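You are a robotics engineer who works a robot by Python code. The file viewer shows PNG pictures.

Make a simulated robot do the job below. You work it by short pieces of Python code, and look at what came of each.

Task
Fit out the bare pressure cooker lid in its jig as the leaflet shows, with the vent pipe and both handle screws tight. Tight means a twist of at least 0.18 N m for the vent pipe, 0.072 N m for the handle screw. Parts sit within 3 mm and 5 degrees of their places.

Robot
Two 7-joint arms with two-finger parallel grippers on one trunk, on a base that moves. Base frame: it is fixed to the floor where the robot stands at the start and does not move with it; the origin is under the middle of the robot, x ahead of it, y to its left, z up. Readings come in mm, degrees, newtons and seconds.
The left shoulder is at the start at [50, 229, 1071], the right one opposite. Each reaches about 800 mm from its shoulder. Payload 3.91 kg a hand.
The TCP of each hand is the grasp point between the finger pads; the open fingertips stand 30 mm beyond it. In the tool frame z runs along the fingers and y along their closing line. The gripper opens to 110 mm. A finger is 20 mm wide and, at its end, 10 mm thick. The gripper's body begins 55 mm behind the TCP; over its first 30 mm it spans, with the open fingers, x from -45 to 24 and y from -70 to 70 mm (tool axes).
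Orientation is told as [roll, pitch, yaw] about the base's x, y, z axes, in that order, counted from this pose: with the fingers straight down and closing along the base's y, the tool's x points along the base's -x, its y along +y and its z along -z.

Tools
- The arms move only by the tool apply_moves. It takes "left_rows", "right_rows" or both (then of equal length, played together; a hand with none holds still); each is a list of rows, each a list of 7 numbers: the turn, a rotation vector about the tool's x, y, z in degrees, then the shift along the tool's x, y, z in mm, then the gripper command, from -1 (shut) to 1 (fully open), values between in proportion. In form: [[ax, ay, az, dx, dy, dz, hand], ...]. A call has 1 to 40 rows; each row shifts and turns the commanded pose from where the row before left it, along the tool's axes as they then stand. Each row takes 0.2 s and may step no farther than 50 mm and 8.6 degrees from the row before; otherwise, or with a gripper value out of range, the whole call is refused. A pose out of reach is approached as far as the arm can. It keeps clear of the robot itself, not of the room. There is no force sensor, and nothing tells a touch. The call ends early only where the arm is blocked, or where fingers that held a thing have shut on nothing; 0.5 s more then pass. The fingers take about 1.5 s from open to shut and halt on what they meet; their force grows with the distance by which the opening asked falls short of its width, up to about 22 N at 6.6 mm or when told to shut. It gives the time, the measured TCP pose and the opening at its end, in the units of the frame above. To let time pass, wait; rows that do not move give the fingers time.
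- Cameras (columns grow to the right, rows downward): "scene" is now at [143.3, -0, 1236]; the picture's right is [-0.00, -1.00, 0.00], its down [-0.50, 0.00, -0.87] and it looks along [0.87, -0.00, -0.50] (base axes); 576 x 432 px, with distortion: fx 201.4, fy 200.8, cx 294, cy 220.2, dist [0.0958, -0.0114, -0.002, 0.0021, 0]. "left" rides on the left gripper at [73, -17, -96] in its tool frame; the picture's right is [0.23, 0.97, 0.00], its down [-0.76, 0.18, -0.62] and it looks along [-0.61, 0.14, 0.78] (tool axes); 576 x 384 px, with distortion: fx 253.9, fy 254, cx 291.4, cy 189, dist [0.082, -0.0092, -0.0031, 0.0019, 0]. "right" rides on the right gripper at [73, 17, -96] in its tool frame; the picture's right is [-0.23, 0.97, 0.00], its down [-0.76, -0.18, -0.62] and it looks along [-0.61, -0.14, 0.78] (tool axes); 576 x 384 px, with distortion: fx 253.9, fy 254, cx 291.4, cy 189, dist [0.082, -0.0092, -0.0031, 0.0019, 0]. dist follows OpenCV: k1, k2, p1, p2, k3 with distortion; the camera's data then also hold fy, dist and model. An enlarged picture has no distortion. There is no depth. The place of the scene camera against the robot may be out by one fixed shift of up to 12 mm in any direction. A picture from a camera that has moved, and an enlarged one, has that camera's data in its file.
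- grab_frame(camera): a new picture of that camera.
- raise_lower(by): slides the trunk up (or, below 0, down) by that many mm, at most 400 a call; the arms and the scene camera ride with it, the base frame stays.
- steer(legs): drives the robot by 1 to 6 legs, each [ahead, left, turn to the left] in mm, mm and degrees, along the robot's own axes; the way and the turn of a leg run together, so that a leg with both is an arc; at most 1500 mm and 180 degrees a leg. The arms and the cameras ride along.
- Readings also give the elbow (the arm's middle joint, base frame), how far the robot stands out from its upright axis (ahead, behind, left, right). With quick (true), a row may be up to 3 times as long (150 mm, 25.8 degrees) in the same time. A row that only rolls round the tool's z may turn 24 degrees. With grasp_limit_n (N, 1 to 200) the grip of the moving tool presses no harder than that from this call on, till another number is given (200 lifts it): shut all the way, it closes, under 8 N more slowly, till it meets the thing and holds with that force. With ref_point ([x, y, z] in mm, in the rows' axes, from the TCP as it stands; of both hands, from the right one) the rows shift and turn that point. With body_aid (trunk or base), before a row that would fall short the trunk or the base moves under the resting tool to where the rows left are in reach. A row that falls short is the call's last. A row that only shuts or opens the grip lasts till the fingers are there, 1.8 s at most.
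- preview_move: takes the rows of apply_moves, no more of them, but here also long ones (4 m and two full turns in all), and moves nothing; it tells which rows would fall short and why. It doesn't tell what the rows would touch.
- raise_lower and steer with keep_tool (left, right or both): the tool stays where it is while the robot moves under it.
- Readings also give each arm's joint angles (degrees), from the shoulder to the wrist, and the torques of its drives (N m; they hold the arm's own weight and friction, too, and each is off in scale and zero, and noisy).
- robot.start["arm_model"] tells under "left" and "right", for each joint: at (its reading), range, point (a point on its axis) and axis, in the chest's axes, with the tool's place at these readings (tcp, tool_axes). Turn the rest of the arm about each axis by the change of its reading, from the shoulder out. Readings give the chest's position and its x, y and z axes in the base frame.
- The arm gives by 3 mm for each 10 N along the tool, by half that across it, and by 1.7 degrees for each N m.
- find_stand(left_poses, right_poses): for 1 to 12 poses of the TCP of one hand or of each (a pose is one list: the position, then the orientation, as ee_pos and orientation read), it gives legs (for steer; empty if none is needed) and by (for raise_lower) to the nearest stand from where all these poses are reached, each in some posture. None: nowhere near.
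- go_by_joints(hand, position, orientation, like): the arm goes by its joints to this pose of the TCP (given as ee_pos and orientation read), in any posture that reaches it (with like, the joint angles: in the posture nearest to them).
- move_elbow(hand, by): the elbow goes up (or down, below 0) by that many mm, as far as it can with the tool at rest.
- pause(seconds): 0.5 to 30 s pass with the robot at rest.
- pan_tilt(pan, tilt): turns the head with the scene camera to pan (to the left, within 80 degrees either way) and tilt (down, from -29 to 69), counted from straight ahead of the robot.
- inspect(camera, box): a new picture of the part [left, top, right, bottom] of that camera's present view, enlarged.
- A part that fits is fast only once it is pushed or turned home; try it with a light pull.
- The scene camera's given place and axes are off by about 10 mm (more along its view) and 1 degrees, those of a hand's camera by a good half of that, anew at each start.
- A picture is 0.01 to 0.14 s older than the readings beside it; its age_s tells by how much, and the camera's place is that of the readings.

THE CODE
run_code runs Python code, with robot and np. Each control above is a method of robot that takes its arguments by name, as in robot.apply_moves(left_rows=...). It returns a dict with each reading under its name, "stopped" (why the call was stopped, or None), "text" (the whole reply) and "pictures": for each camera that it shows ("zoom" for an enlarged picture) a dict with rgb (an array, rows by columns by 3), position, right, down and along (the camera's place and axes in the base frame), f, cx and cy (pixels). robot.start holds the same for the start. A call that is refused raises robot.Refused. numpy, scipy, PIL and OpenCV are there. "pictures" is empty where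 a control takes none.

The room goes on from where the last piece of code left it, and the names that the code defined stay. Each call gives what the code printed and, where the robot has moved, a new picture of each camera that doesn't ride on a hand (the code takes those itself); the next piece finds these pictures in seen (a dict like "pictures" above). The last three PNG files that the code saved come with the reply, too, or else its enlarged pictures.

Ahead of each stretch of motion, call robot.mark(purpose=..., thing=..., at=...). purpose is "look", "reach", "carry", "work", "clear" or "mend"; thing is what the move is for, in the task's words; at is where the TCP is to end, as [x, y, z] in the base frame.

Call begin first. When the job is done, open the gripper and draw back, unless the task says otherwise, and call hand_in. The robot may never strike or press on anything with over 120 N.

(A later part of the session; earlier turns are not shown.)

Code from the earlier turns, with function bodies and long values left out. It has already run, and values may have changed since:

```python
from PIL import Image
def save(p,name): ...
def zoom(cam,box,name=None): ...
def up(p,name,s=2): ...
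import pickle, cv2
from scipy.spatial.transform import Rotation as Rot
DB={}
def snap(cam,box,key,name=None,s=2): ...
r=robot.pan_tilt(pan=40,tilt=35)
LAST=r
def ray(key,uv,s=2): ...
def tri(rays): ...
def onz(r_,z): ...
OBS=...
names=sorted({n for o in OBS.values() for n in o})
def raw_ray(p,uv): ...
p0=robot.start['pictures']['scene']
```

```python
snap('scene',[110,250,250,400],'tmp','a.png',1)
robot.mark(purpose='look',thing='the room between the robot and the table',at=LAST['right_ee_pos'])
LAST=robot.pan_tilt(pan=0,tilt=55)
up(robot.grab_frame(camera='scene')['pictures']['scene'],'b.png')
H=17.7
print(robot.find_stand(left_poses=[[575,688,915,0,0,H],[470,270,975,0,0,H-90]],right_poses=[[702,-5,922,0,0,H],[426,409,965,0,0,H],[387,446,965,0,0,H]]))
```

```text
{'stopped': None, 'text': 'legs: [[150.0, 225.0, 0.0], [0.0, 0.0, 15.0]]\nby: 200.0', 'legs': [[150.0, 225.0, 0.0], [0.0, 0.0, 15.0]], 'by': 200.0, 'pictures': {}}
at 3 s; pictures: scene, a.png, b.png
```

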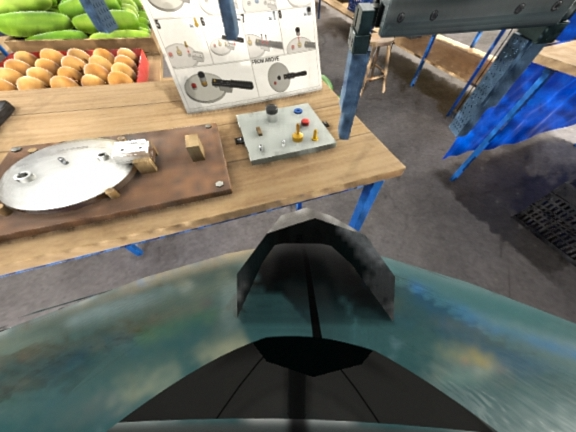

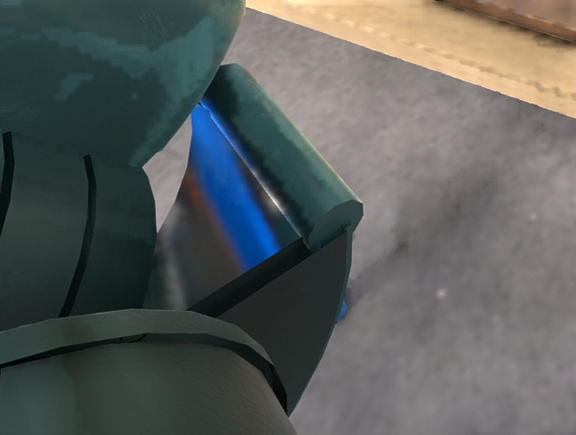

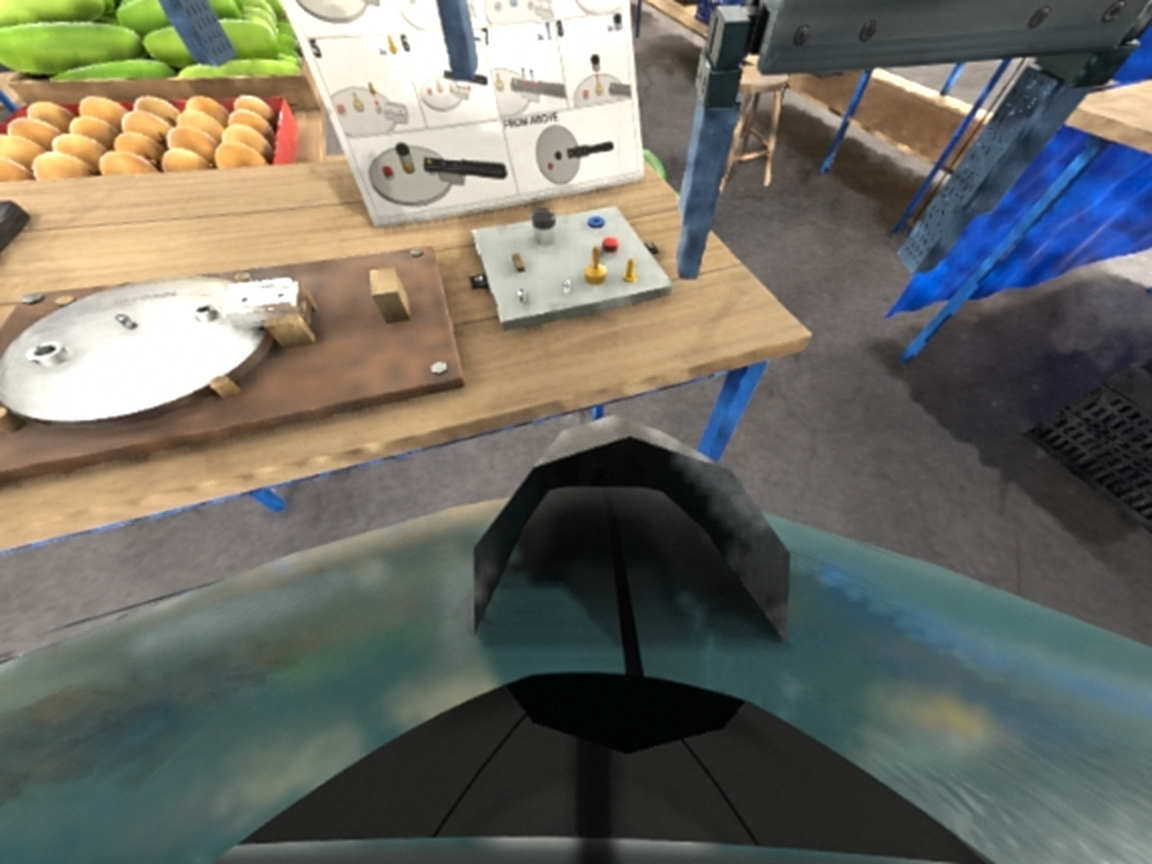

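```python
from scipy.optimize import least_squares
AM=robot.start['arm_model']
R0=np.diag([-1.,1,-1])
def ori2R(o): return Rot.from_euler('xyz',o,degrees=True).as_matrix()@R0
def R2ori(R): return Rot.from_matrix(R@R0).as_euler('xyz',degrees=True)
def fk(h,q):
    m=AM[h]; R=np.eye(3); t=np.zeros(3); pts=[]
    for i in range(7):
        a=np.array(m['axis'][i]);a=a/np.linalg.norm(a); p=np.array(m['point'][i])
        pts.append(R@p+t)
        Ri=Rot.from_rotvec(a*np.radians(q[i]-m['at'][i])).as_matrix()
        t=t+R@(p-Ri@p); R=R@Ri
    return R@np.array(m['tcp'])+t, R@np.array(m['tool_axes']).T, np.array(pts)
def ik(h,p,R,q0,elz=None):
    rg=np.array(AM[h]['range'])
    def f(q):
        pp,RR,pts=fk(h,q)
        return np.r_[pp-p,Rot.from_matrix(RR@R.T).as_rotvec()*300,(q-q0)*0.002,[0 if elz is None else 0.02*(pts[3,2]-elz)]]
    s=least_squares(f,np.clip(q0,rg[:,0]+1.1,rg[:,1]-1.1),bounds=(rg[:,0]+1,rg[:,1]-1))
    return s.x,np.linalg.norm(s.fun[:6]),fk(h,s.x)[2][3]
Rz=lambda a:Rot.from_euler('z',a,degrees=True).as_matrix()
u0,v0,cz=150,170,1072+130
qR=np.array(LAST['right_joint angles']);qL=np.array(LAST['left_joint angles'])
for n,p in dict(washer=(667,-218,922),vent=(545,-180,924),scA=(528,-82,928),stud=(530,260,960),plug=(504,307,965),h2=(531,140,985),h2sd=(531,140,1150)).items():
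    for yaw in (0,45,90):
        q,e,el=ik('right',np.array(p)-[u0,v0,cz],ori2R([0,0,yaw]),qR,-60)
        print(n,yaw,q.round(0),round(e,1),el.round(0))
for n,p,yaw in [('hpick',(755,479,914),0),('hplace',(531,110,970),-90),('sd',(709,632,915),0)]:
    q,e,el=ik('left',np.array(p)-[u0,v0,cz],ori2R([0,0,yaw]),qL,-60)
    print(n,yaw,q.round(0),round(e,1),el.round(0))
```

```text
washer 0 [  70.   56.  -76.   77. -100.   85. -159.] 0.0 [ 231. -475.  -60.]
washer 45 [ 114.   48. -146.   98.  -91.   51. -171.] 89.7 [ 252. -453.   74.]
washer 90 [ 107.   47. -146.  110. -128.   46. -171.] 189.7 [ 266. -447.   49.]
vent 0 [  54.   72.  -65.  112. -103.   85. -142.] 0.0 [ 147. -518.  -60.]
vent 45 [ 120.   62. -146.  117.  -95.   59. -171.] 35.1 [ 193. -497.   64.]
vent 90 [ 112.   50. -146.  129. -122.   59. -171.] 140.4 [ 249. -459.   62.]
scA 0 [  67.   62.  -80.  120. -104.   86. -122.] 0.0 [ 201. -494.  -60.]
scA 45 [  67.   62.  -80.  120. -104.   86. -168.] 0.0 [ 201. -494.  -60.]
scA 90 [ 117.   39. -146.  131. -111.   52. -171.] 82.5 [ 278. -416.   97.]
stud 0 [  79.    0.  -88.   89. -101.   92.  -91.] 0.0 [ 354. -209.  -60.]
stud 45 [  79.    0.  -88.   89. -101.   92. -136.] 0.0 [ 354. -210.  -60.]
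stud 90 [  94.   -1. -103.   95.  -90.   76. -171.] 28.4 [ 359. -205.   17.]
plug 0 [  78.   -9.  -87.   85. -102.   93.  -87.] 0.0 [ 348. -163.  -60.]
plug 45 [  78.   -9.  -87.   85. -102.   93. -132.] 0.0 [ 348. -163.  -60.]
plug 90 [  91.   -9. -100.   88.  -90.   80. -171.] 16.9 [ 353. -163.    3.]
h2 0 [  78.   22.  -82.  109. -100.   97.  -94.] 0.0 [ 339. -326.  -60.]
h2 45 [  78.   22.  -82.  109. -100.   97. -139.] 0.0 [ 339. -326.  -60.]
h2 90 [ 100.   19. -106.  115.  -90.   75. -171.] 37.8 [ 345. -312.   49.]
h2sd 0 [ 91.  17. -65. 103. -83. 114. -92.] 0.0 [ 352. -302.   14.]
h2sd 45 [  91.   17.  -65.  103.  -83.  114. -137.] 0.0 [ 352. -302.   14.]
h2sd 90 [  91.   16.  -65.  109.  -82.  114. -171.] 38.0 [ 353. -297.   13.]
hpick 0 [  77.   33.  -82.   50.  -99.   83. -163.] 0.0 [315. 379. -60.]
hplace -90 [  95.    4. -103.  100.  -90.   77. -171.] 28.9 [360. 233.  23.]
sd 0 [  82.   52.  -95.   59.  -90.   77. -171.] 19.1 [254. 462. -31.]
at 3 s; pictures: none, as the robot has not moved
```

```python
for k in DB: DB[k]['read']={kk:v for kk,v in robot.start.items() if kk not in('pictures','text','arm_model')}
def snap(cam,box,key,name=None,s=2):
    r=robot.inspect(camera=cam,box=[int(round(b)) for b in box]); p=dict(r['pictures']['zoom'])
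    p['cam']=cam; p['read']={k:v for k,v in LAST.items() if k not in('pictures','text')}
    DB[key]=p
    if name: up(p,name,s)
    return p
robot.mark(purpose='reach',thing='the stand at the lid and the parts tray',at=[443,203,1192])
LAST=robot.raise_lower(by=130)
print(LAST['text'])
LAST=robot.steer(legs=[[122,192,17.7]])
print(LAST['text'])
LAST=robot.pan_tilt(pan=0,tilt=35)
up(robot.grab_frame(camera='left')['pictures']['left'],'a.png',1.5)
up(robot.grab_frame(camera='right')['pictures']['right'],'b.png',1.5)
```

```text
clock: 5.1
left_ee_pos: [397.6, 129.8, 1256.5]
left_orientation: [0.0, 0.0, 0.1]
left_opening: 109.8
left_joint angles: [114.3, 32.7, -75.1, 96.3, -64.5, 114.1, -108.0]
left_joint torques: [12.76, -1.21, 5.9, -2.74, 0.16, 0.27, 0.12]
left_elbow: [293.8, 381.5, 1316.3]
right_ee_pos: [335.4, -111.0, 1192.4]
right_orientation: [0.0, 0.0, 0.0]
right_opening: 109.7
right_joint angles: [98.0, 32.3, -62.0, 116.0, -68.0, 115.2, -89.6]
right_joint torques: [13.03, 0.34, 6.37, -0.89, 0.03, -0.1, 0.14]
right_elbow: [314.8, -379.5, 1249.7]
trunk travel left (down, up): [-421.0, 82.0]
robot x, y, heading: [-1.0, -1.1, -0.3]
stands out: [442.0, 295.0, 447.0, 448.0]
chest position: [-0.2, -0.3, 1201.0]
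chest axes: [[1.0, 0.0, -0.0002], [0.0, 1.0, 0.0], [0.0002, 0.0, 1.0]]
head pan, tilt: [0.1, 54.9]
clock: 7.7
left_ee_pos: [428.6, 453.7, 1258.4]
left_orientation: [0.0, 0.0, 18.0]
left_opening: 109.8
left_joint angles: [114.3, 32.7, -75.1, 96.3, -64.5, 114.1, -108.1]
left_joint torques: [12.28, -1.14, 5.34, -2.55, 0.08, 0.2, 0.14]
left_elbow: [251.1, 662.0, 1317.5]
right_ee_pos: [443.0, 205.0, 1191.9]
right_orientation: [0.1, 0.0, 17.9]
right_opening: 109.7
right_joint angles: [98.1, 32.2, -61.9, 115.9, -68.0, 115.2, -89.5]
right_joint torques: [12.43, 1.11, 5.95, -0.65, -0.06, -0.19, 0.11]
right_elbow: [510.9, -57.0, 1247.7]
trunk travel left (down, up): [-421.0, 82.0]
robot x, y, heading: [91.7, 208.6, 17.7]
stands out: [442.0, 295.0, 448.0, 448.0]
chest position: [90.4, 207.7, 1200.7]
chest axes: [[0.9518, 0.3068, -0.0001], [-0.3068, 0.9518, -0.0002], [0.0, 0.0002, 1.0]]
head pan, tilt: [0.1, 54.9]
at 9 s; pictures: scene, a.png, b.png
```

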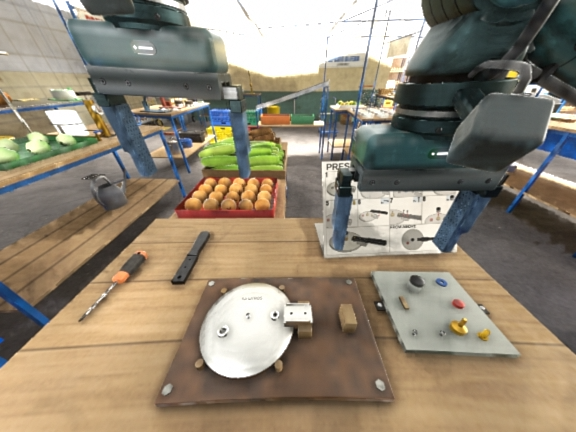

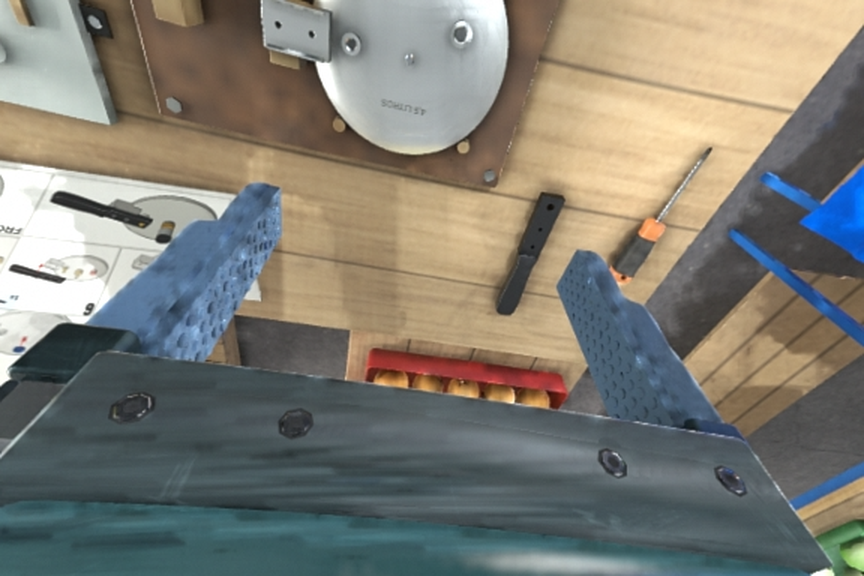

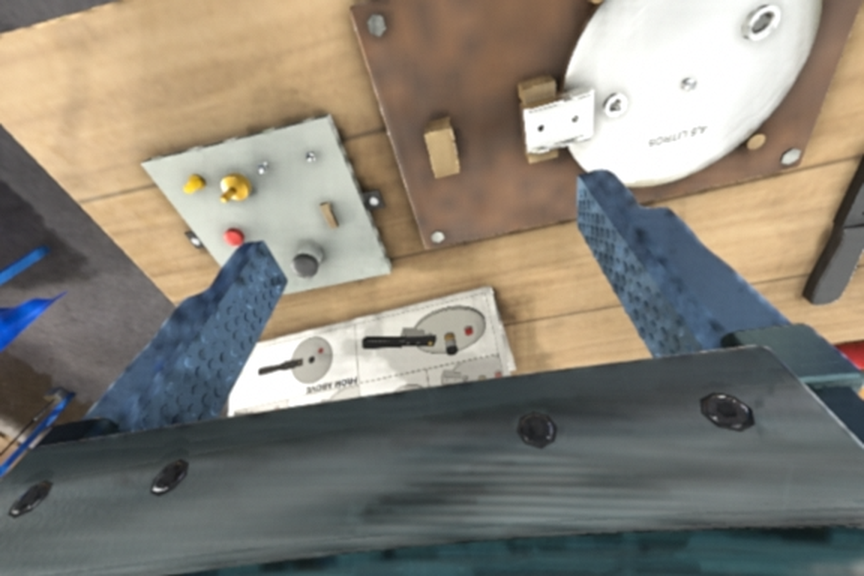

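```python
import time
TH=17.8; RT=Rz(TH)   # table frame: x_base = RT @ x_table
VW={}
def orth(M):
    U,_,V=np.linalg.svd(M); return U@V
def mkview(key,cam,p,read):
    v=dict(key=key,cam=cam,pos=RT.T@np.array(p['position'],float),R=RT.T@orth(np.c_[p['right'],p['down'],p['along']]),tiles=[],obs={},read=read,d=np.zeros(6))
    VW[key]=v; return v
def newview(key,cam):
    p=robot.grab_frame(camera=cam)['pictures'][cam]
    v=mkview(key,cam,p,{k:x for k,x in LAST.items() if k not in('pictures','text')}); v['raw']=p; v['clock']=LAST['clock']
    return v
MOUNT={c:np.zeros(6) for c in('scene','left','right')}
def campose(v,m=None,d=None):
    m=MOUNT[v['cam']] if m is None else m; d=v['d'] if d is None else d
    return v['pos']+v['R']@m[:3]+d[:3], Rot.from_rotvec(np.radians(d[3:])).as_matrix()@v['R']@Rot.from_rotvec(np.radians(m[3:])).as_matrix()
def projn(v,X):
    o,R=campose(v); c=(np.asarray(X,float)-o)@R; return c[...,:2]/c[...,2:]
def rayn(v,n):
    o,R=campose(v); d=R@np.r_[n,1]; return o,d/np.linalg.norm(d)
def n2raw(v,n):
    p=v['raw'];K=np.array([[p['f'],0,p['cx']],[0,p['fy'],p['cy']],[0,0,1]])
    n=np.atleast_2d(n)
    return cv2.projectPoints(np.c_[n,np.ones(len(n))],np.zeros(3),np.zeros(3),K,np.array(p['dist']))[0][:,0]
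def tile(v,X,w=96):
    assert v['clock']==LAST['clock']
    c=n2raw(v,projn(v,X))[0]; Hh,W=v['raw']['rgb'].shape[:2]; h=w*Hh/W
    l=np.clip(c[0]-w/2,0,W-w); t=np.clip(c[1]-h/2,0,Hh-h)
    p=robot.inspect(camera=v['cam'],box=[int(l),int(t),int(l+w),int(t+h)])['pictures']['zoom']
    v['tiles'].append(p); return p
t0=time.time()
vs=newview('s2','scene');vl=newview('l2','left');vr=newview('r2','right')
print(time.time()-t0)
for v,n in((vs,'a.png'),(vl,'b.png'),(vr,'c.png')):
    p=tile(v,[531,205,935]); up(p,n); print({k:x for k,x in p.items() if k!='rgb'},p['rgb'].shape)
print(time.time()-t0)
print(LAST['text'])
```

```text
2.388012170791626
{'position': array([ 223.9,  251.5, 1354.9]), 'right': array([ 0.31, -0.95,  0.  ]), 'down': array([-0.55, -0.18, -0.82]), 'along': array([ 0.78,  0.25, -0.58]), 'f': 1224.2, 'cx': 383.7, 'cy': -345.5, 'age_s': 0.032} (435, 576, 3)
{'position': array([ 365.4,  414. , 1353.9]), 'right': array([-0.52,  0.86,  0.  ]), 'down': array([0.67, 0.4 , 0.62]), 'along': array([ 0.53,  0.32, -0.78]), 'f': 1573.2, 'cx': 692.4, 'cy': 1124.7, 'age_s': 0.023} (384, 576, 3)
{'position': array([ 368.9,  199.1, 1288. ]), 'right': array([-0.08,  1.  , -0.  ]), 'down': array([0.78, 0.06, 0.62]), 'along': array([ 0.62,  0.05, -0.78]), 'f': 1563.9, 'cx': -429.1, 'cy': 917.4, 'age_s': 0.042} (384, 576, 3)
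6.09909987449646
clock: 8.9
left_ee_pos: [428.6, 453.8, 1258.5]
left_orientation: [0.0, 0.0, 18.0]
left_opening: 109.8
left_joint angles: [114.3, 32.7, -75.1, 96.3, -64.5, 114.1, -108.1]
left_joint torques: [12.09, -0.6, 5.56, -2.39, 0.09, 0.19, 0.13]
left_elbow: [251.1, 662.0, 1317.5]
right_ee_pos: [443.2, 205.1, 1191.9]
right_orientation: [0.1, 0.0, 17.8]
right_opening: 109.7
right_joint angles: [98.0, 32.2, -61.9, 115.9, -68.0, 115.2, -89.5]
right_joint torques: [12.58, 0.76, 6.13, -0.49, -0.06, -0.16, 0.09]
right_elbow: [510.9, -57.0, 1247.7]
trunk travel left (down, up): [-421.0, 82.0]
robot x, y, heading: [91.8, 208.9, 17.7]
stands out: [442.0, 295.0, 447.0, 448.0]
chest position: [90.5, 207.8, 1200.7]
chest axes: [[0.9518, 0.3068, 0.0], [-0.3068, 0.9518, 0.0], [0.0, 0.0, 1.0]]
head pan, tilt: [0.0, 35.1]
at 9 s; pictures: a.png, b.png, c.png
```

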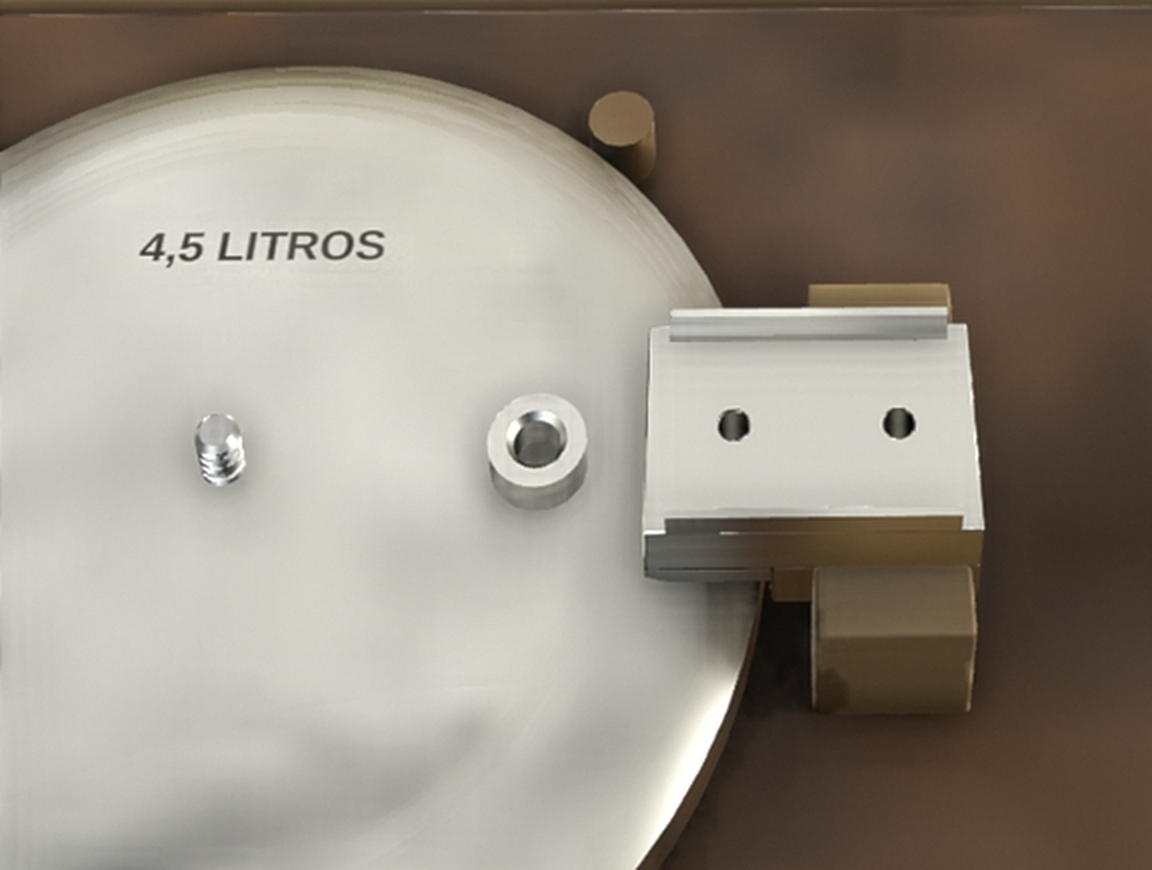

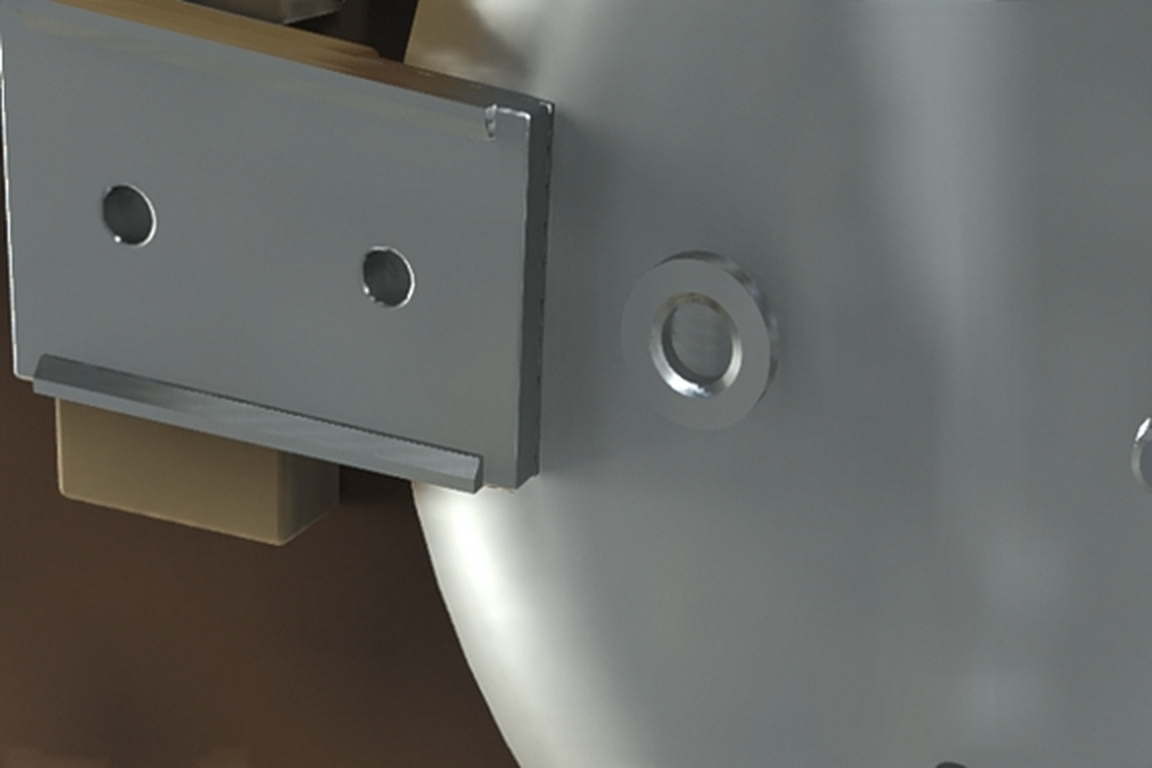

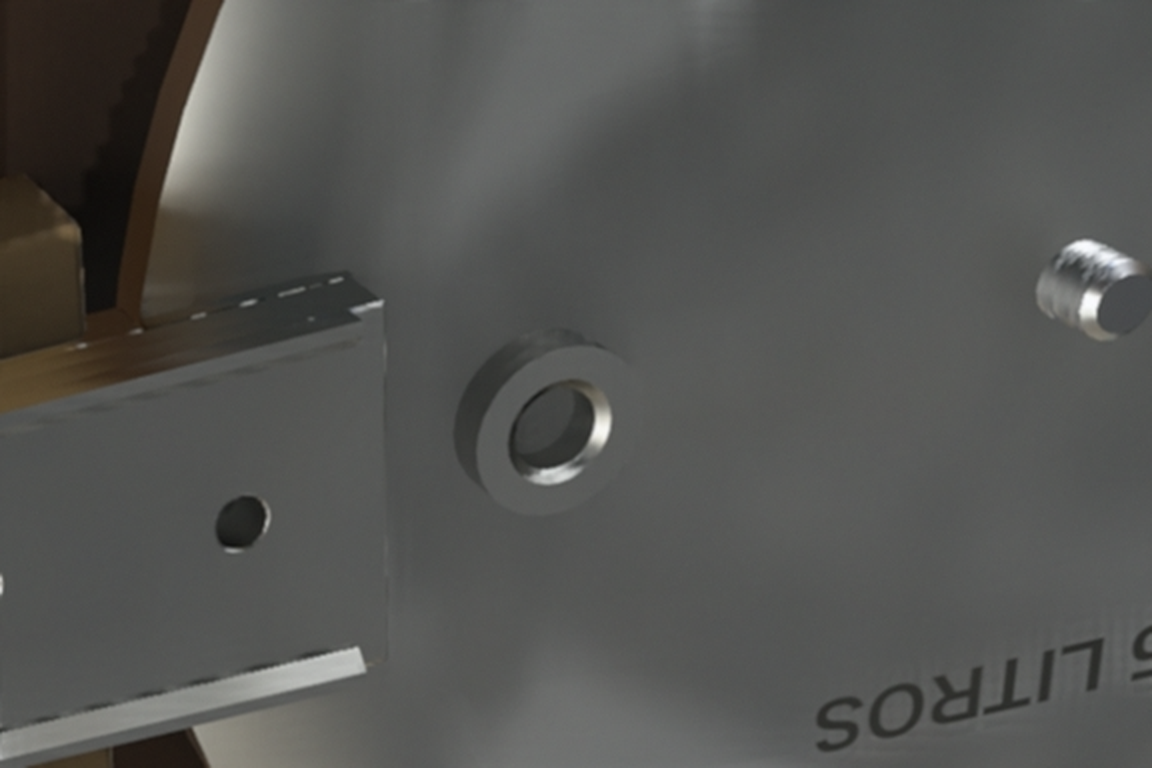

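```python
OBS['s0_br']=dict(bFR=(945,142),bNR=(946,653),pFR=(294,270),pNR=(45,752))
OBS['s0_lid'].update(pFL=(249,319))
OBS['l0_lid'].update(pNR=(474,201),pNL=(1092,166),pFL=(816,672),pFR=(331,725))
OBS['l0_mid']=dict(bNR=(277,111),bFR=(314,704))
OBS['l0_handle']=dict(Hp=(1118,255),H1=(1054,337),H2=(1006,400))
OBS['s1_jig'].update(bNL=(94,404),bNR=(994,657),bFR=(1051,318),pNL=(220,363),pNR=(529,455),pFL=(397,203),pFR=(668,250))
OBS['s1_tools']=dict(Hp=(675,478),H1=(734,436),H2=(781,404))
OBS['s1_tray']=dict(washer=(699,267),scA=(271,410),scB=(494,464),vent=(705,399),pin=(878,516),tNL=(148,486),tNR=(1102,727),tFL=(137,113),tFR=(815,241))
for key,cam in(('s0','scene'),('l0','left'),('r0','right'),('s1','scene')):
    ks=[k for k in OBS if k.startswith(key)]
    v=mkview(key,cam,DB[ks[0]],DB[ks[0]]['read'])
    for k in ks:
        p=DB[k]; v['tiles'].append(p)
        for n,uv in OBS[k].items():
            u=(np.array(uv)+.5)/2-.5
            v['obs'][n]=((u-[p['cx'],p['cy']])/p['f'],(2.5 if n in('weight','red') else 0.8)/p['f'])
def addobs(v,n,uv,p=None,s=2,sig=0.8):
    p=p or v['tiles'][-1]; u=(np.array(uv)+.5)/s-.5
    v['obs'][n]=((u-[p['cx'],p['cy']])/p['f'],sig/p['f'])
def addraw(v,n,uv,s=1):
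    p=v['raw'];K=np.array([[p['f'],0,p['cx']],[0,p['fy'],p['cy']],[0,0,1]])
    x=cv2.undistortPointsIter(np.array([[(np.array(uv)+.5)/s-.5]],float),K,np.array(p['dist']),None,None,(3,100,1e-9))[0,0]
    v['obs'][n]=(x,1/p['f'])
for n,uv in dict(h1=(734,424),h2=(899,423),pinb=(536,438),stud=(217,430),pFR=(621,119)).items(): addobs(vs,n,uv)
for n,uv in dict(h1=(388,276),h2=(129,214),pinb=(696,344)).items(): addobs(vl,n,uv)
for n,uv in dict(h1=(243,523),pinb=(560,431),stud=(1126,304)).items(): addobs(vr,n,uv)
for n,uv in dict(bNL=(167,389),bNR=(380,384),washer=(441,282),tNR=(519,353),bFL=(211,283)).items(): addraw(vs,n,uv)
for n,uv in dict(bFR=(174,104),bFL=(489,177),Hp=(551,206),plugb=(462,33)).items(): addraw(vl,n,uv,1.5)
for n,uv in dict(bFR=(437,237),bFL=(791,157),bNR=(376,24),plugb=(764,22),tNR=(141,164)).items(): addraw(vr,n,uv,1.5)
PT={}; FIX={}
SAMEZ=[['h1','h2'],['bNL','bNR','bFL','bFR'],['pNL','pNR','pFL','pFR'],['tNL','tNR','tFL','tFR'],['scA','scB'],['Hp','H1','H2']]
EXTRA=[]
def ba(verbose=True,sp=0.9,sr=0.08):
    vsx=[v for v in VW.values() if v['obs']]
    nm=sorted({n for v in vsx for n in v['obs']})
    nm=[n for n in nm if sum(n in v['obs'] for v in vsx)>=2 or n in PT]
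    for n in nm:
        if n not in PT: PT[n]=tri([rayn(v,v['obs'][n][0]) for v in vsx if n in v['obs']])[0]
    ix={n:i for i,n in enumerate(nm)}; cams=list(MOUNT)
    P0=np.array([PT[n] for n in nm])
    x0=np.r_[np.concatenate([MOUNT[c] for c in cams]),np.concatenate([v['d'] for v in vsx]),P0.ravel()]
    dat=[([ix[n] for n in v['obs'] if n in ix],np.array([v['obs'][n][0] for n in v['obs'] if n in ix]),np.array([v['obs'][n][1] for n in v['obs'] if n in ix])) for v in vsx]
    def un(x): return x[:18].reshape(3,6),x[18:18+6*len(vsx)].reshape(-1,6),x[18+6*len(vsx):].reshape(-1,3)
    def f(x):
        M,D,P=un(x); out=[]
        for v,d,(ii,ob,sg) in zip(vsx,D,dat):
            if not ii: continue
            o,R=campose(v,M[cams.index(v['cam'])],d); c=(P[ii]-o)@R
            e=((c[:,:2]/c[:,2:]-ob)/sg[:,None]).ravel()
            out.append(np.sign(e)*np.sqrt(8*(np.sqrt(1+e*e/4)-1)))
        out.append((M/np.array([[10]*3+[1]*3,[4]*3+[.6]*3,[4]*3+[.6]*3])).ravel())
        out.append((D/np.array([sp]*3+[sr]*3)).ravel())
        out.append(((P-P0)/100).ravel())
        for g in SAMEZ:
            z=np.array([P[ix[n],2] for n in g if n in ix])
            if len(z)>1: out.append((z-z.mean())/0.1)
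        for fn in EXTRA: out.append(fn(dict(zip(cams,M)),lambda n:P[ix[n]]))
        return np.concatenate(out)
    s=least_squares(f,x0,method='lm',max_nfev=20*len(x0))
    M,D,P=un(s.x); sd=un(np.sqrt(np.diag(np.linalg.inv(s.jac.T@s.jac))))
    for c,m in zip(cams,M): MOUNT[c]=m.copy()
    for v,d in zip(vsx,D): v['d']=d.copy()
    for n in nm: PT[n]=P[ix[n]].copy()
    print('chi2',round(2*s.cost,1),'dof',len(s.fun)-len(x0)-P.size)
    if verbose:
        for c,m,e in zip(cams,M,sd[0]): print(c,m,e)
        for v in (vsx if verbose is True else vsx[-3:]): print(v['key'],v['d'])
        for n in nm:
            if verbose is True or n in verbose: print(n,PT[n],sd[2][ix[n]])
    for v in vsx:
        for n,(ob,sg) in v['obs'].items():
            if n in ix:
                e=(projn(v,PT[n])-ob)/sg
                if np.abs(e).max()>3: print(' out',v['key'],n,e)
ba()
```

```text
chi2 50.3 dof 134
scene [-1.15 13.07 12.86  0.43 -0.17 -0.26] [1.64 2.65 2.07 0.13 0.2  0.13]
left [-0.7   0.94 -6.01  0.28  0.21  0.4 ] [1.95 2.49 2.48 0.2  0.18 0.16]
right [ 5.26 -0.49  1.6  -0.24 -0.13 -0.08] [2.15 2.88 2.64 0.36 0.24 0.2 ]
s2 [ 0.55 -0.21  0.33 -0.03 -0.04 -0.03]
l2 [ 0.11 -0.28  0.07 -0.01 -0.01 -0.01]
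r2 [-0.41  0.37 -0.4   0.01  0.03 -0.01]
s0 [-0.11  0.08 -0.14  0.01  0.   -0.03]
l0 [-0.17  0.27  0.2   0.02  0.01  0.  ]
r0 [ 0.44 -0.26  0.32 -0.03 -0.03  0.01]
s1 [-0.42  0.02 -0.34  0.01  0.03  0.06]
H1 [712.47 492.79 877.78] [3.42 3.58 3.31]
H2 [742.33 493.11 877.78] [3.57 3.65 3.31]
Hp [676.43 492.33 877.79] [3.24 3.46 3.31]
bFL [650.16 394.87 882.79] [2.92 3.   3.05]
bFR [656.21  24.19 882.79] [2.89 2.65 3.05]
bNL [433.55 390.91 882.79] [2.47 2.69 3.05]
bNR [439.85  20.39 882.78] [2.16 2.11 3.04]
h1 [545.04 178.42 916.36] [2.32 2.31 2.98]
h2 [545.52 148.39 916.35] [2.32 2.31 2.98]
pFL [618.47 350.65 894.23] [2.79 2.79 3.06]
pFR [627.49 204.04 894.23] [2.69 2.56 3.06]
pNL [465.41 348.36 894.24] [2.35 2.5  3.06]
pNR [461.04 201.2  894.23] [2.22 2.2  3.06]
pin [ 534.96 -219.52  899.98] [2.89 2.74 3.18]
pinb [544.43 214.37 912.26] [2.35 2.32 3.  ]
plugb [511.66 316.2  913.23] [2.45 2.45 3.09]
red [ 598.14 -215.12  889.31] [4.61 3.6  4.66]
scA [530.82 -83.35 889.01] [2.55 2.41 3.1 ]
scB [ 531.68 -138.45  889.01] [2.61 2.51 3.1 ]
stud [543.78 272.57 915.07] [2.42 2.38 3.05]
tFL [699.94 -50.55 877.23] [3.23 2.83 3.09]
tFR [ 703.83 -260.92  877.24] [3.5  3.32 3.09]
tNL [499.87 -53.78 877.24] [2.41 2.3  3.09]
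tNR [ 504.43 -264.39  877.24] [2.68 2.76 3.09]
vent [ 545.58 -178.46  916.03] [2.89 2.65 3.16]
washer [ 664.85 -218.03  882.03] [3.48 3.11 3.32]
weight [ 644.85 -139.58  911.71] [5.54 3.26 4.87]
at 9 s; pictures: none, as the robot has not moved
```

```python
def pose(h,read=None):
    read=read or LAST
    return RT.T@np.array(read[h+'_ee_pos']), RT.T@ori2R(read[h+'_orientation'])
from PIL import ImageDraw
def draw(v,p,pts,s=2,col=(255,0,0),im=None,lines=()):
    if im is None:
        im=Image.fromarray(p['rgb']); im=im.resize((int(im.width*s),int(im.height*s)),Image.LANCZOS)
    d=ImageDraw.Draw(im)
    px=lambda X:(projn(v,X)*p['f']+[p['cx'],p['cy']]+.5)*s-.5
    for X in pts:
        u=px(X); d.line([u[0]-5,u[1],u[0]+5,u[1]],fill=col); d.line([u[0],u[1]-5,u[0],u[1]+5],fill=col)
    for L in lines:
        d.line([tuple(u) for u in px(np.array(L))],fill=col)
    return im
def hcat(ims,name=None):
    W=sum(i.width for i in ims);Hh=max(i.height for i in ims); o=Image.new('RGB',(W,Hh));x=0
    for i in ims: o.paste(i,(x,0));x+=i.width
    if name:o.save(name)
    return o
def vcat(ims,name=None):
    W=max(i.width for i in ims);Hh=sum(i.height for i in ims); o=Image.new('RGB',(W,Hh));x=0
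    for i in ims: o.paste(i,(0,x));x+=i.height
    if name:o.save(name)
    return o
p_,R_=pose('right')
for v,nm in((vr,'a.png'),(vs,'b.png')):
    ims=[]
    for sy in(-1,1):
        P=[p_+R_@np.array([x,sy*54.85,z]) for x,z in((-10,0),(-10,30),(10,30),(10,0))]
        t=tile(v,p_+R_@np.array([0,sy*57,22]),110); ims.append(draw(v,t,[],1.25,lines=[P]))
    hcat(ims,nm)
```

```text
at 9 s; pictures: a.png, b.png
```

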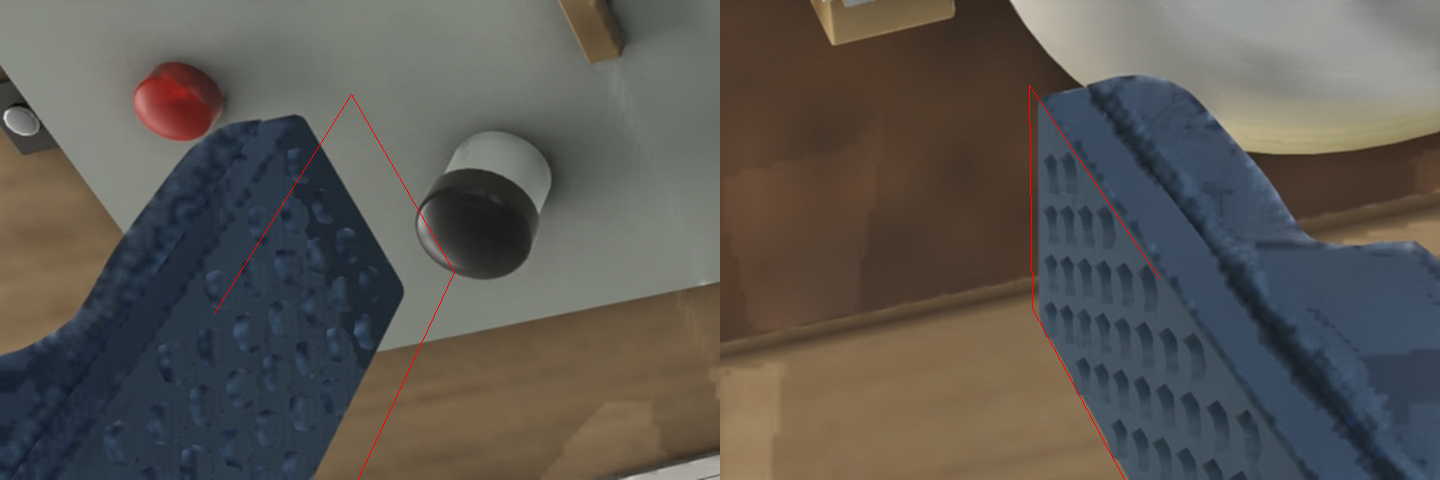

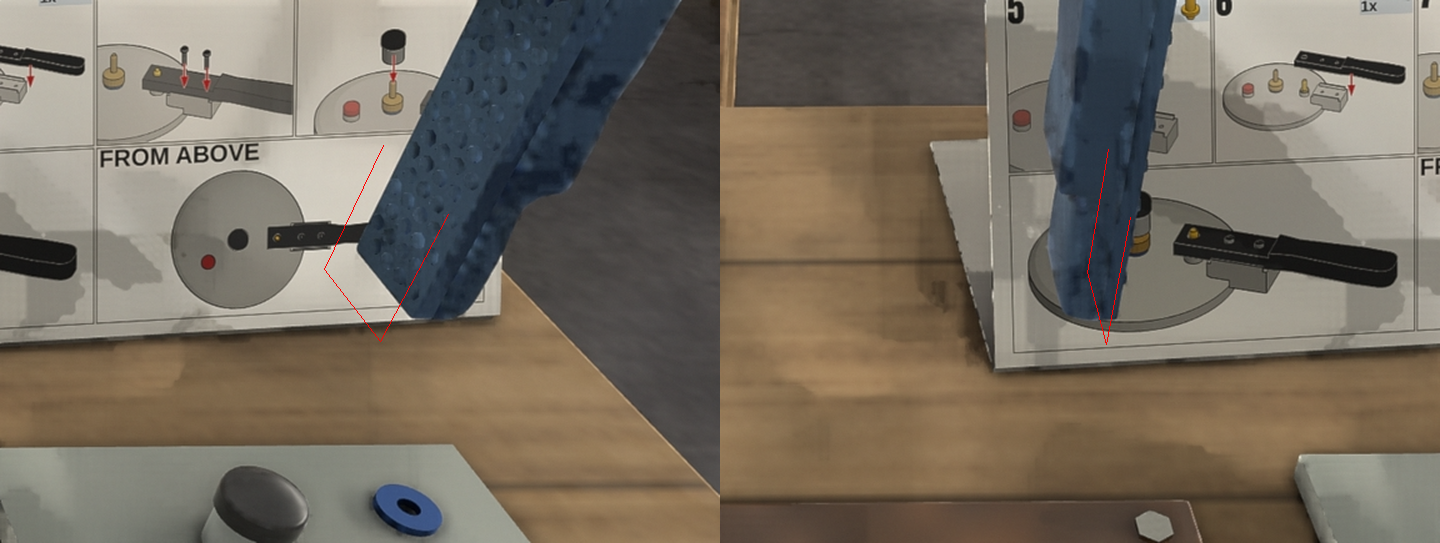

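```python
for k in('l0','l2','r0','r2'):
    v=VW[k];p_,R_=pose(v['cam'],v['read']); print(k,R_.T@(v['pos']-p_),np.round((R_.T@v['R']).T.ravel()*100,2))
def nom(sy):
    a=np.array([-0.607,-0.141*sy,0.7821]);a/=np.linalg.norm(a); r=np.array([a[1],-a[0],0]);r/=np.linalg.norm(r)
    return np.array([73,17*sy,-96.]),np.c_[r,np.cross(a,r),a]
NOM=dict(right=nom(1),left=nom(-1)); print(NOM['right'][1].T*100)
def px2n(p,uv,s): return ((np.array(uv)+.5)/s-.5-[p['cx'],p['cy']])/p['f']
FO={'right':[],'left':[]}
t1,t2=vr['tiles'][-2:]
FO['right']+=[((10,-54.85,30),px2n(t1,(301,113),1.25)),((-10,-54.85,30),px2n(t1,(406,292),1.25)),((10,54.85,30),px2n(t2,(318,97),1.25)),((-10,54.85,30),px2n(t2,(318,321),1.25))]
def camintool(h,m=None):
    m=MOUNT[h] if m is None else m; o,R=NOM[h]
    return o+R@m[:3],R@Rot.from_rotvec(np.radians(m[3:])).as_matrix()
def toolpose(v):
    o,R=NOM[v['cam']]; Rv=Rot.from_rotvec(np.radians(v['d'][3:])).as_matrix()@v['R']; Rt=Rv@R.T
    return v['pos']+v['d'][:3]-Rt@o,Rt
def fing(M,P):
    out=[]
    for h in FO:
        o,R=camintool(h,M[h])
        for X,n in FO[h]:
            c=(np.array(X)-o)@R; out+=list((c[:2]/c[2]-n)*c[2]/0.5)
    return np.array(out)
EXTRA[:]=[fing]
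ba(sp=0.15,sr=0.02)
print(fing(MOUNT,None)*0.5)
p_,R_=toolpose(vl);ims=[]
for sy in(-1,1):
    P=[p_+R_@np.array([x,sy*54.9,z]) for x,z in((-10,0),(-10,30),(10,30),(10,0))]
    t=tile(vl,p_+R_@np.array([0,sy*57,22]),110); ims.append(draw(vl,t,[],1.25,lines=[P]))
hcat(ims,'a.png')
p_,R_=toolpose(vr);ims=[]
for sy,t in zip((-1,1),vs['tiles'][-2:]):
    P=[p_+R_@np.array([x,sy*54.9,z]) for x,z in((-10,0),(-10,30),(10,30),(10,0))]
    ims.append(draw(vs,t,[],1.25,lines=[P]).crop((250,150,550,400)))
hcat(ims,'b.png')
```

```text
l0 [ 73.43 -16.27 -95.5 ] [ 22.73  97.38   0.11 -76.11  17.84 -62.36 -60.75  14.09  78.17]
l2 [ 72.41 -18.32 -95.4 ] [ 22.67  97.4   -0.   -76.13  17.72 -62.37 -60.74  14.14  78.17]
r0 [ 74.   16.4 -94.2] [-22.74  97.38  -0.05 -76.19 -17.83 -62.27 -60.65 -14.12  78.25]
r2 [ 72.58  17.17 -96.07] [-22.63  97.4    0.23 -76.11 -17.54 -62.45 -60.79 -14.31  78.1 ]
[[-22.63  97.41   0.  ]
 [-76.18 -17.7  -62.32]
 [-60.7  -14.1   78.21]]
chi2 90.3 dof 142
scene [-1.72 18.07 18.1   0.35 -0.5  -0.39] [0.57 1.13 0.65 0.07 0.08 0.05]
left [ 1.18 -1.84  0.29  0.44  0.48  0.17] [0.74 1.31 0.84 0.14 0.08 0.06]
right [ 6.18 -1.79  7.11  0.14  0.28 -0.38] [0.55 0.49 0.61 0.16 0.17 0.1 ]
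s2 [ 0.18 -0.02  0.13 -0.   -0.03 -0.01]
l2 [ 0.01 -0.01  0.   -0.   -0.   -0.  ]
r2 [-0.14  0.04 -0.09  0.    0.02  0.  ]
s0 [-0.09  0.08 -0.12  0.01  0.02  0.  ]
l0 [-0.    0.02 -0.    0.    0.    0.  ]
r0 [ 0.09 -0.05  0.11 -0.01 -0.02 -0.  ]
s1 [-0.04 -0.05 -0.02 -0.01  0.01  0.  ]
H1 [710.3  496.35 870.99] [1.76 1.94 1.55]
H2 [740.04 496.76 870.99] [1.87 1.97 1.55]
Hp [674.42 495.82 870.99] [1.58 1.85 1.55]
bFL [649.25 399.03 875.44] [1.21 1.3  1.12]
bFR [657.18  28.04 875.44] [1.23 0.92 1.12]
bNL [432.96 393.96 875.44] [1.19 1.37 1.12]
bNR [441.11  22.89 875.43] [0.83 0.7  1.12]
h1 [545.61 181.58 908.76] [0.73 0.72 1.08]
h2 [546.19 151.62 908.76] [0.74 0.74 1.07]
pFL [617.74 354.42 886.98] [1.17 1.19 1.17]
pFR [627.39 207.74 886.98] [0.99 0.89 1.17]
pNL [464.81 351.48 886.99] [0.89 1.1  1.17]
pNR [461.26 203.96 886.98] [0.85 0.84 1.17]
pin [ 536.33 -215.73  893.17] [1.5  0.87 1.38]
pinb [544.69 217.65 904.78] [0.75 0.73 1.09]
plugb [511.2  319.37 906.06] [0.98 1.09 1.29]
red [ 600.48 -211.44  881.9 ] [3.79 2.37 3.65]
scA [532.69 -80.28 881.51] [1.14 0.78 1.19]
scB [ 533.83 -135.36  881.5 ] [1.16 0.83 1.19]
stud [543.49 275.93 907.98] [0.84 0.84 1.17]
tFL [701.03 -46.37 869.88] [1.47 0.94 1.13]
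tFR [ 705.88 -256.35  869.89] [1.55 1.12 1.13]
tNL [501.48 -50.88 869.88] [1.01 0.73 1.13]
tNR [ 506.74 -261.03  869.89] [1.11 0.86 1.13]
vent [ 546.67 -174.71  909.29] [1.45 0.78 1.28]
washer [ 667.1  -213.94  874.49] [1.96 1.22 1.56]
weight [ 646.77 -135.73  904.23] [4.83 1.9  3.93]
 out l0 stud [3.31 1.64]
[ 0.2  -0.42  0.52  0.08 -0.34  0.02 -0.35  0.54]
at 9 s; pictures: a.png, b.png
```

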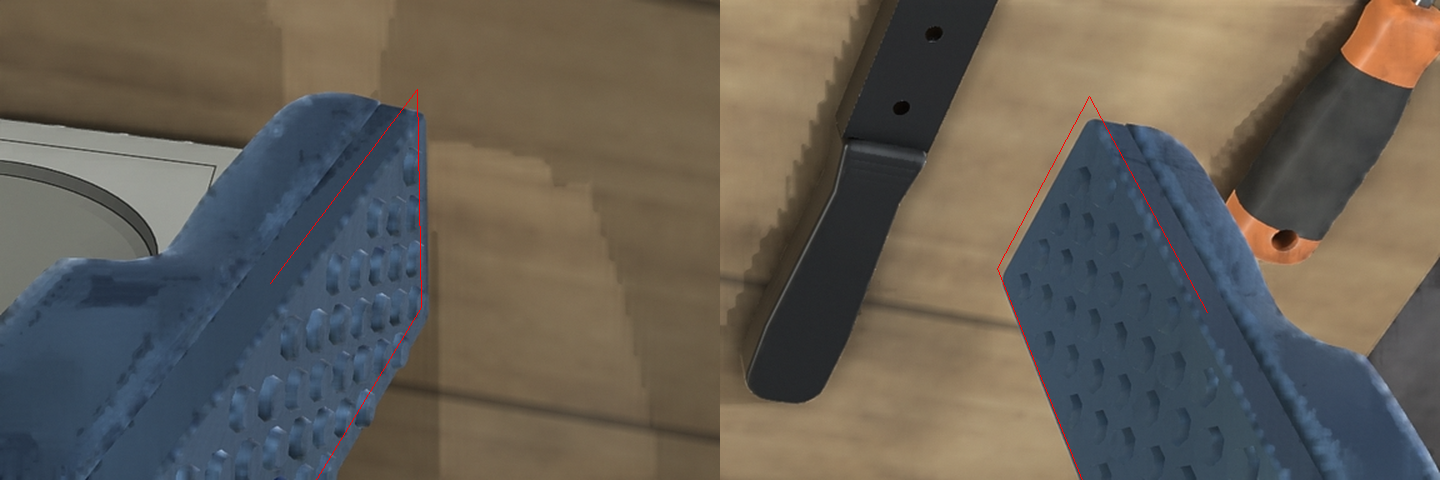

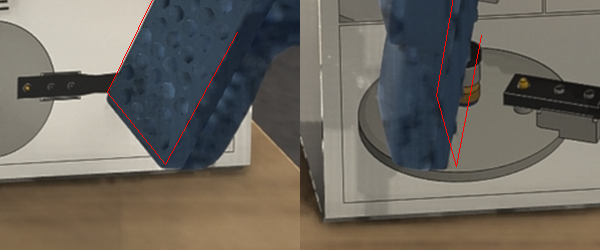

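```python
t1,t2=vl['tiles'][-2:]
FO['left']+=[((10,-54.9,30),px2n(t1,(425,114),1.25)),((-10,-54.9,30),px2n(t1,(428,316),1.25)),((10,54.9,30),px2n(t2,(370,117),1.25)),((-10,54.9,30),px2n(t2,(281,281),1.25))]
from scipy.spatial.transform import Slerp
from scipy.ndimage import gaussian_filter1d
def meas(h):
    p=robot.grab_frame(camera=h)['pictures'][h]
    return toolpose(dict(cam=h,pos=RT.T@np.array(p['position']),R=RT.T@orth(np.c_[p['right'],p['down'],p['along']]),d=np.zeros(6)))
CMD={h:meas(h) for h in('left','right')}; GR={'left':1.,'right':1.}
op2g=lambda o:float(np.clip(o/55-1,-1,1))
def Ry_(yaw): return ori2R([0,0,yaw])
def plan(h,wps,n,rnd=25):
    # wps: list of (pos,R); smooth path with rounded corners, eased in time
    P=[CMD[h][0]]+[np.array(w[0],float) for w in wps]; Rs=Rot.from_matrix([CMD[h][1]]+[w[1] for w in wps])
    P=np.array(P); L=np.r_[0,np.cumsum(np.maximum(np.maximum(np.linalg.norm(np.diff(P,axis=0),axis=1),np.degrees((Rs[1:]*Rs[:-1].inv()).magnitude())*5),1e-3))]
    sl=Slerp(L,Rs)
    t=np.linspace(0,1,1001); vel=np.minimum(1,np.minimum(t,1-t)/0.25+0.02); S=np.cumsum(vel);S=(S-S[0])/(S[-1]-S[0])
    out=[]
    for s in np.interp(np.arange(1,n+1)/n,t,S)*L[-1]:
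        s=min(s,L[-1]); w=min(rnd,s,L[-1]-s); ss=np.clip(np.linspace(s-w,s+w,21),0,L[-1])
        out.append((np.array([np.interp(ss,L,P[:,i]).mean() for i in range(3)]),sl(ss).mean().as_matrix()))
    return out
def torows(h,poses,g=None,gspan=None):
    p,R=CMD[h]; rows=[]; g=GR[h] if g is None else g; n=len(poses)
    for i,(p2,R2) in enumerate(poses):
        gi=g if not gspan else GR[h]+(g-GR[h])*float(np.clip(((i+1)/n-gspan[0])/(gspan[1]-gspan[0]),0,1))
        rows.append([float(a) for a in np.r_[np.degrees(Rot.from_matrix(R.T@R2).as_rotvec()),R.T@(p2-p),gi]]); p,R=p2,R2
    return rows
def mark(purpose,thing,at): robot.mark(purpose=purpose,thing=thing,at=[round(float(a),1) for a in RT@np.array(at,float)])
def status(h):
    p,R=meas(h)
    print(h,'pos',p,'ori',R2ori(R),'err',p-CMD[h][0],np.degrees(Rot.from_matrix(R@CMD[h][1].T).as_rotvec()),'open',LAST[h+'_opening'],'\n  q',LAST[h+'_joint angles'],'tq',LAST[h+'_joint torques'],'elbow',(RT.T@LAST[h+'_elbow']).round(0),'chest z',LAST['chest position'][2])
    return p,R
def run(specs,preview=False,quiet=False,**kw):
    global LAST
    a={h+'_rows':torows(h,*sp) for h,sp in specs.items()}
    if preview:
        print({k:(round(max(np.linalg.norm(r[:3]) for r in x),1),round(max(np.linalg.norm(r[3:6]) for r in x),1)) for k,x in a.items()})
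        print(robot.preview_move(**a)['text']); return
    LAST=robot.apply_moves(**a,**kw)
    for h,sp in specs.items(): CMD[h]=sp[0][-1]; GR[h]=a[h+'_rows'][-1][6]
    if LAST['stopped']: print('STOPPED',LAST['stopped'],LAST['text'][:400])
    if not quiet:
        for h in specs: status(h)
def Rxz(x,z):
    z=np.array(z,float);z/=np.linalg.norm(z);x=np.array(x,float);x-=z*(x@z);x/=np.linalg.norm(x);return np.c_[x,np.cross(z,x),z]
def azel(a,e): a,e=np.radians([a,e]);return np.array([np.cos(a)*np.cos(e),np.sin(a)*np.cos(e),np.sin(e)])
RLP=Rxz(azel(26,0),azel(-64,-27)); PLP=np.array([520,590,985])-RLP@NOM['left'][0]; print(PLP)
lw=[((530,440,1120),Rxz(azel(-80,0),azel(-70,-60))),(PLP,RLP)]
rw=[((650,-190,1010),Ry_(-12)),((667,-214,955),Ry_(-15))]
SP=dict(left=(plan('left',lw,30),op2g(55)),right=(plan('right',rw,30),op2g(44)))
run(SP,preview=True)
CH=RT.T@np.array(LAST['chest position']); q=np.array(LAST['left_joint angles'])
for p,R in SP['left'][0][2::3]:
    q,e,el=ik('left',p-CH,R,q); print(q.round(0),round(e,1),(el+CH).round(0))
```

```text
[495.27 474.18 956.56]
{'left_rows': (np.float64(9.3), np.float64(18.0)), 'right_rows': (np.float64(0.7), np.float64(18.1))}
every row is in reach
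[ 113.   35.  -76.   98.  -64.  112. -103.] 0.0 [ 440.  563. 1310.]
[111.  43. -77. 102. -62. 107. -90.] 0.0 [ 421.  598. 1291.]
[107.  56. -78. 109. -61.  98. -72.] 0.0 [ 378.  646. 1260.]
[103.  70. -81. 116. -63.  87. -55.] 0.0 [ 319.  684. 1232.]
[ 99.  83. -84. 121. -65.  76. -39.] 0.0 [ 258.  704. 1212.]
[ 93.  88. -90. 120. -58.  66. -28.] 0.0 [ 228.  708. 1202.]
[ 87.  93. -97. 119. -48.  55. -19.] 0.0 [ 201.  710. 1198.]
[  82.   96. -104.  118.  -36.   45.  -14.] 0.0 [ 184.  709. 1198.]
[  80.   97. -110.  117.  -25.   38.  -14.] 0.0 [ 178.  709. 1198.]
[  79.   97. -113.  117.  -21.   36.  -15.] 0.0 [ 177.  709. 1197.]
at 9 s; pictures: scene
```

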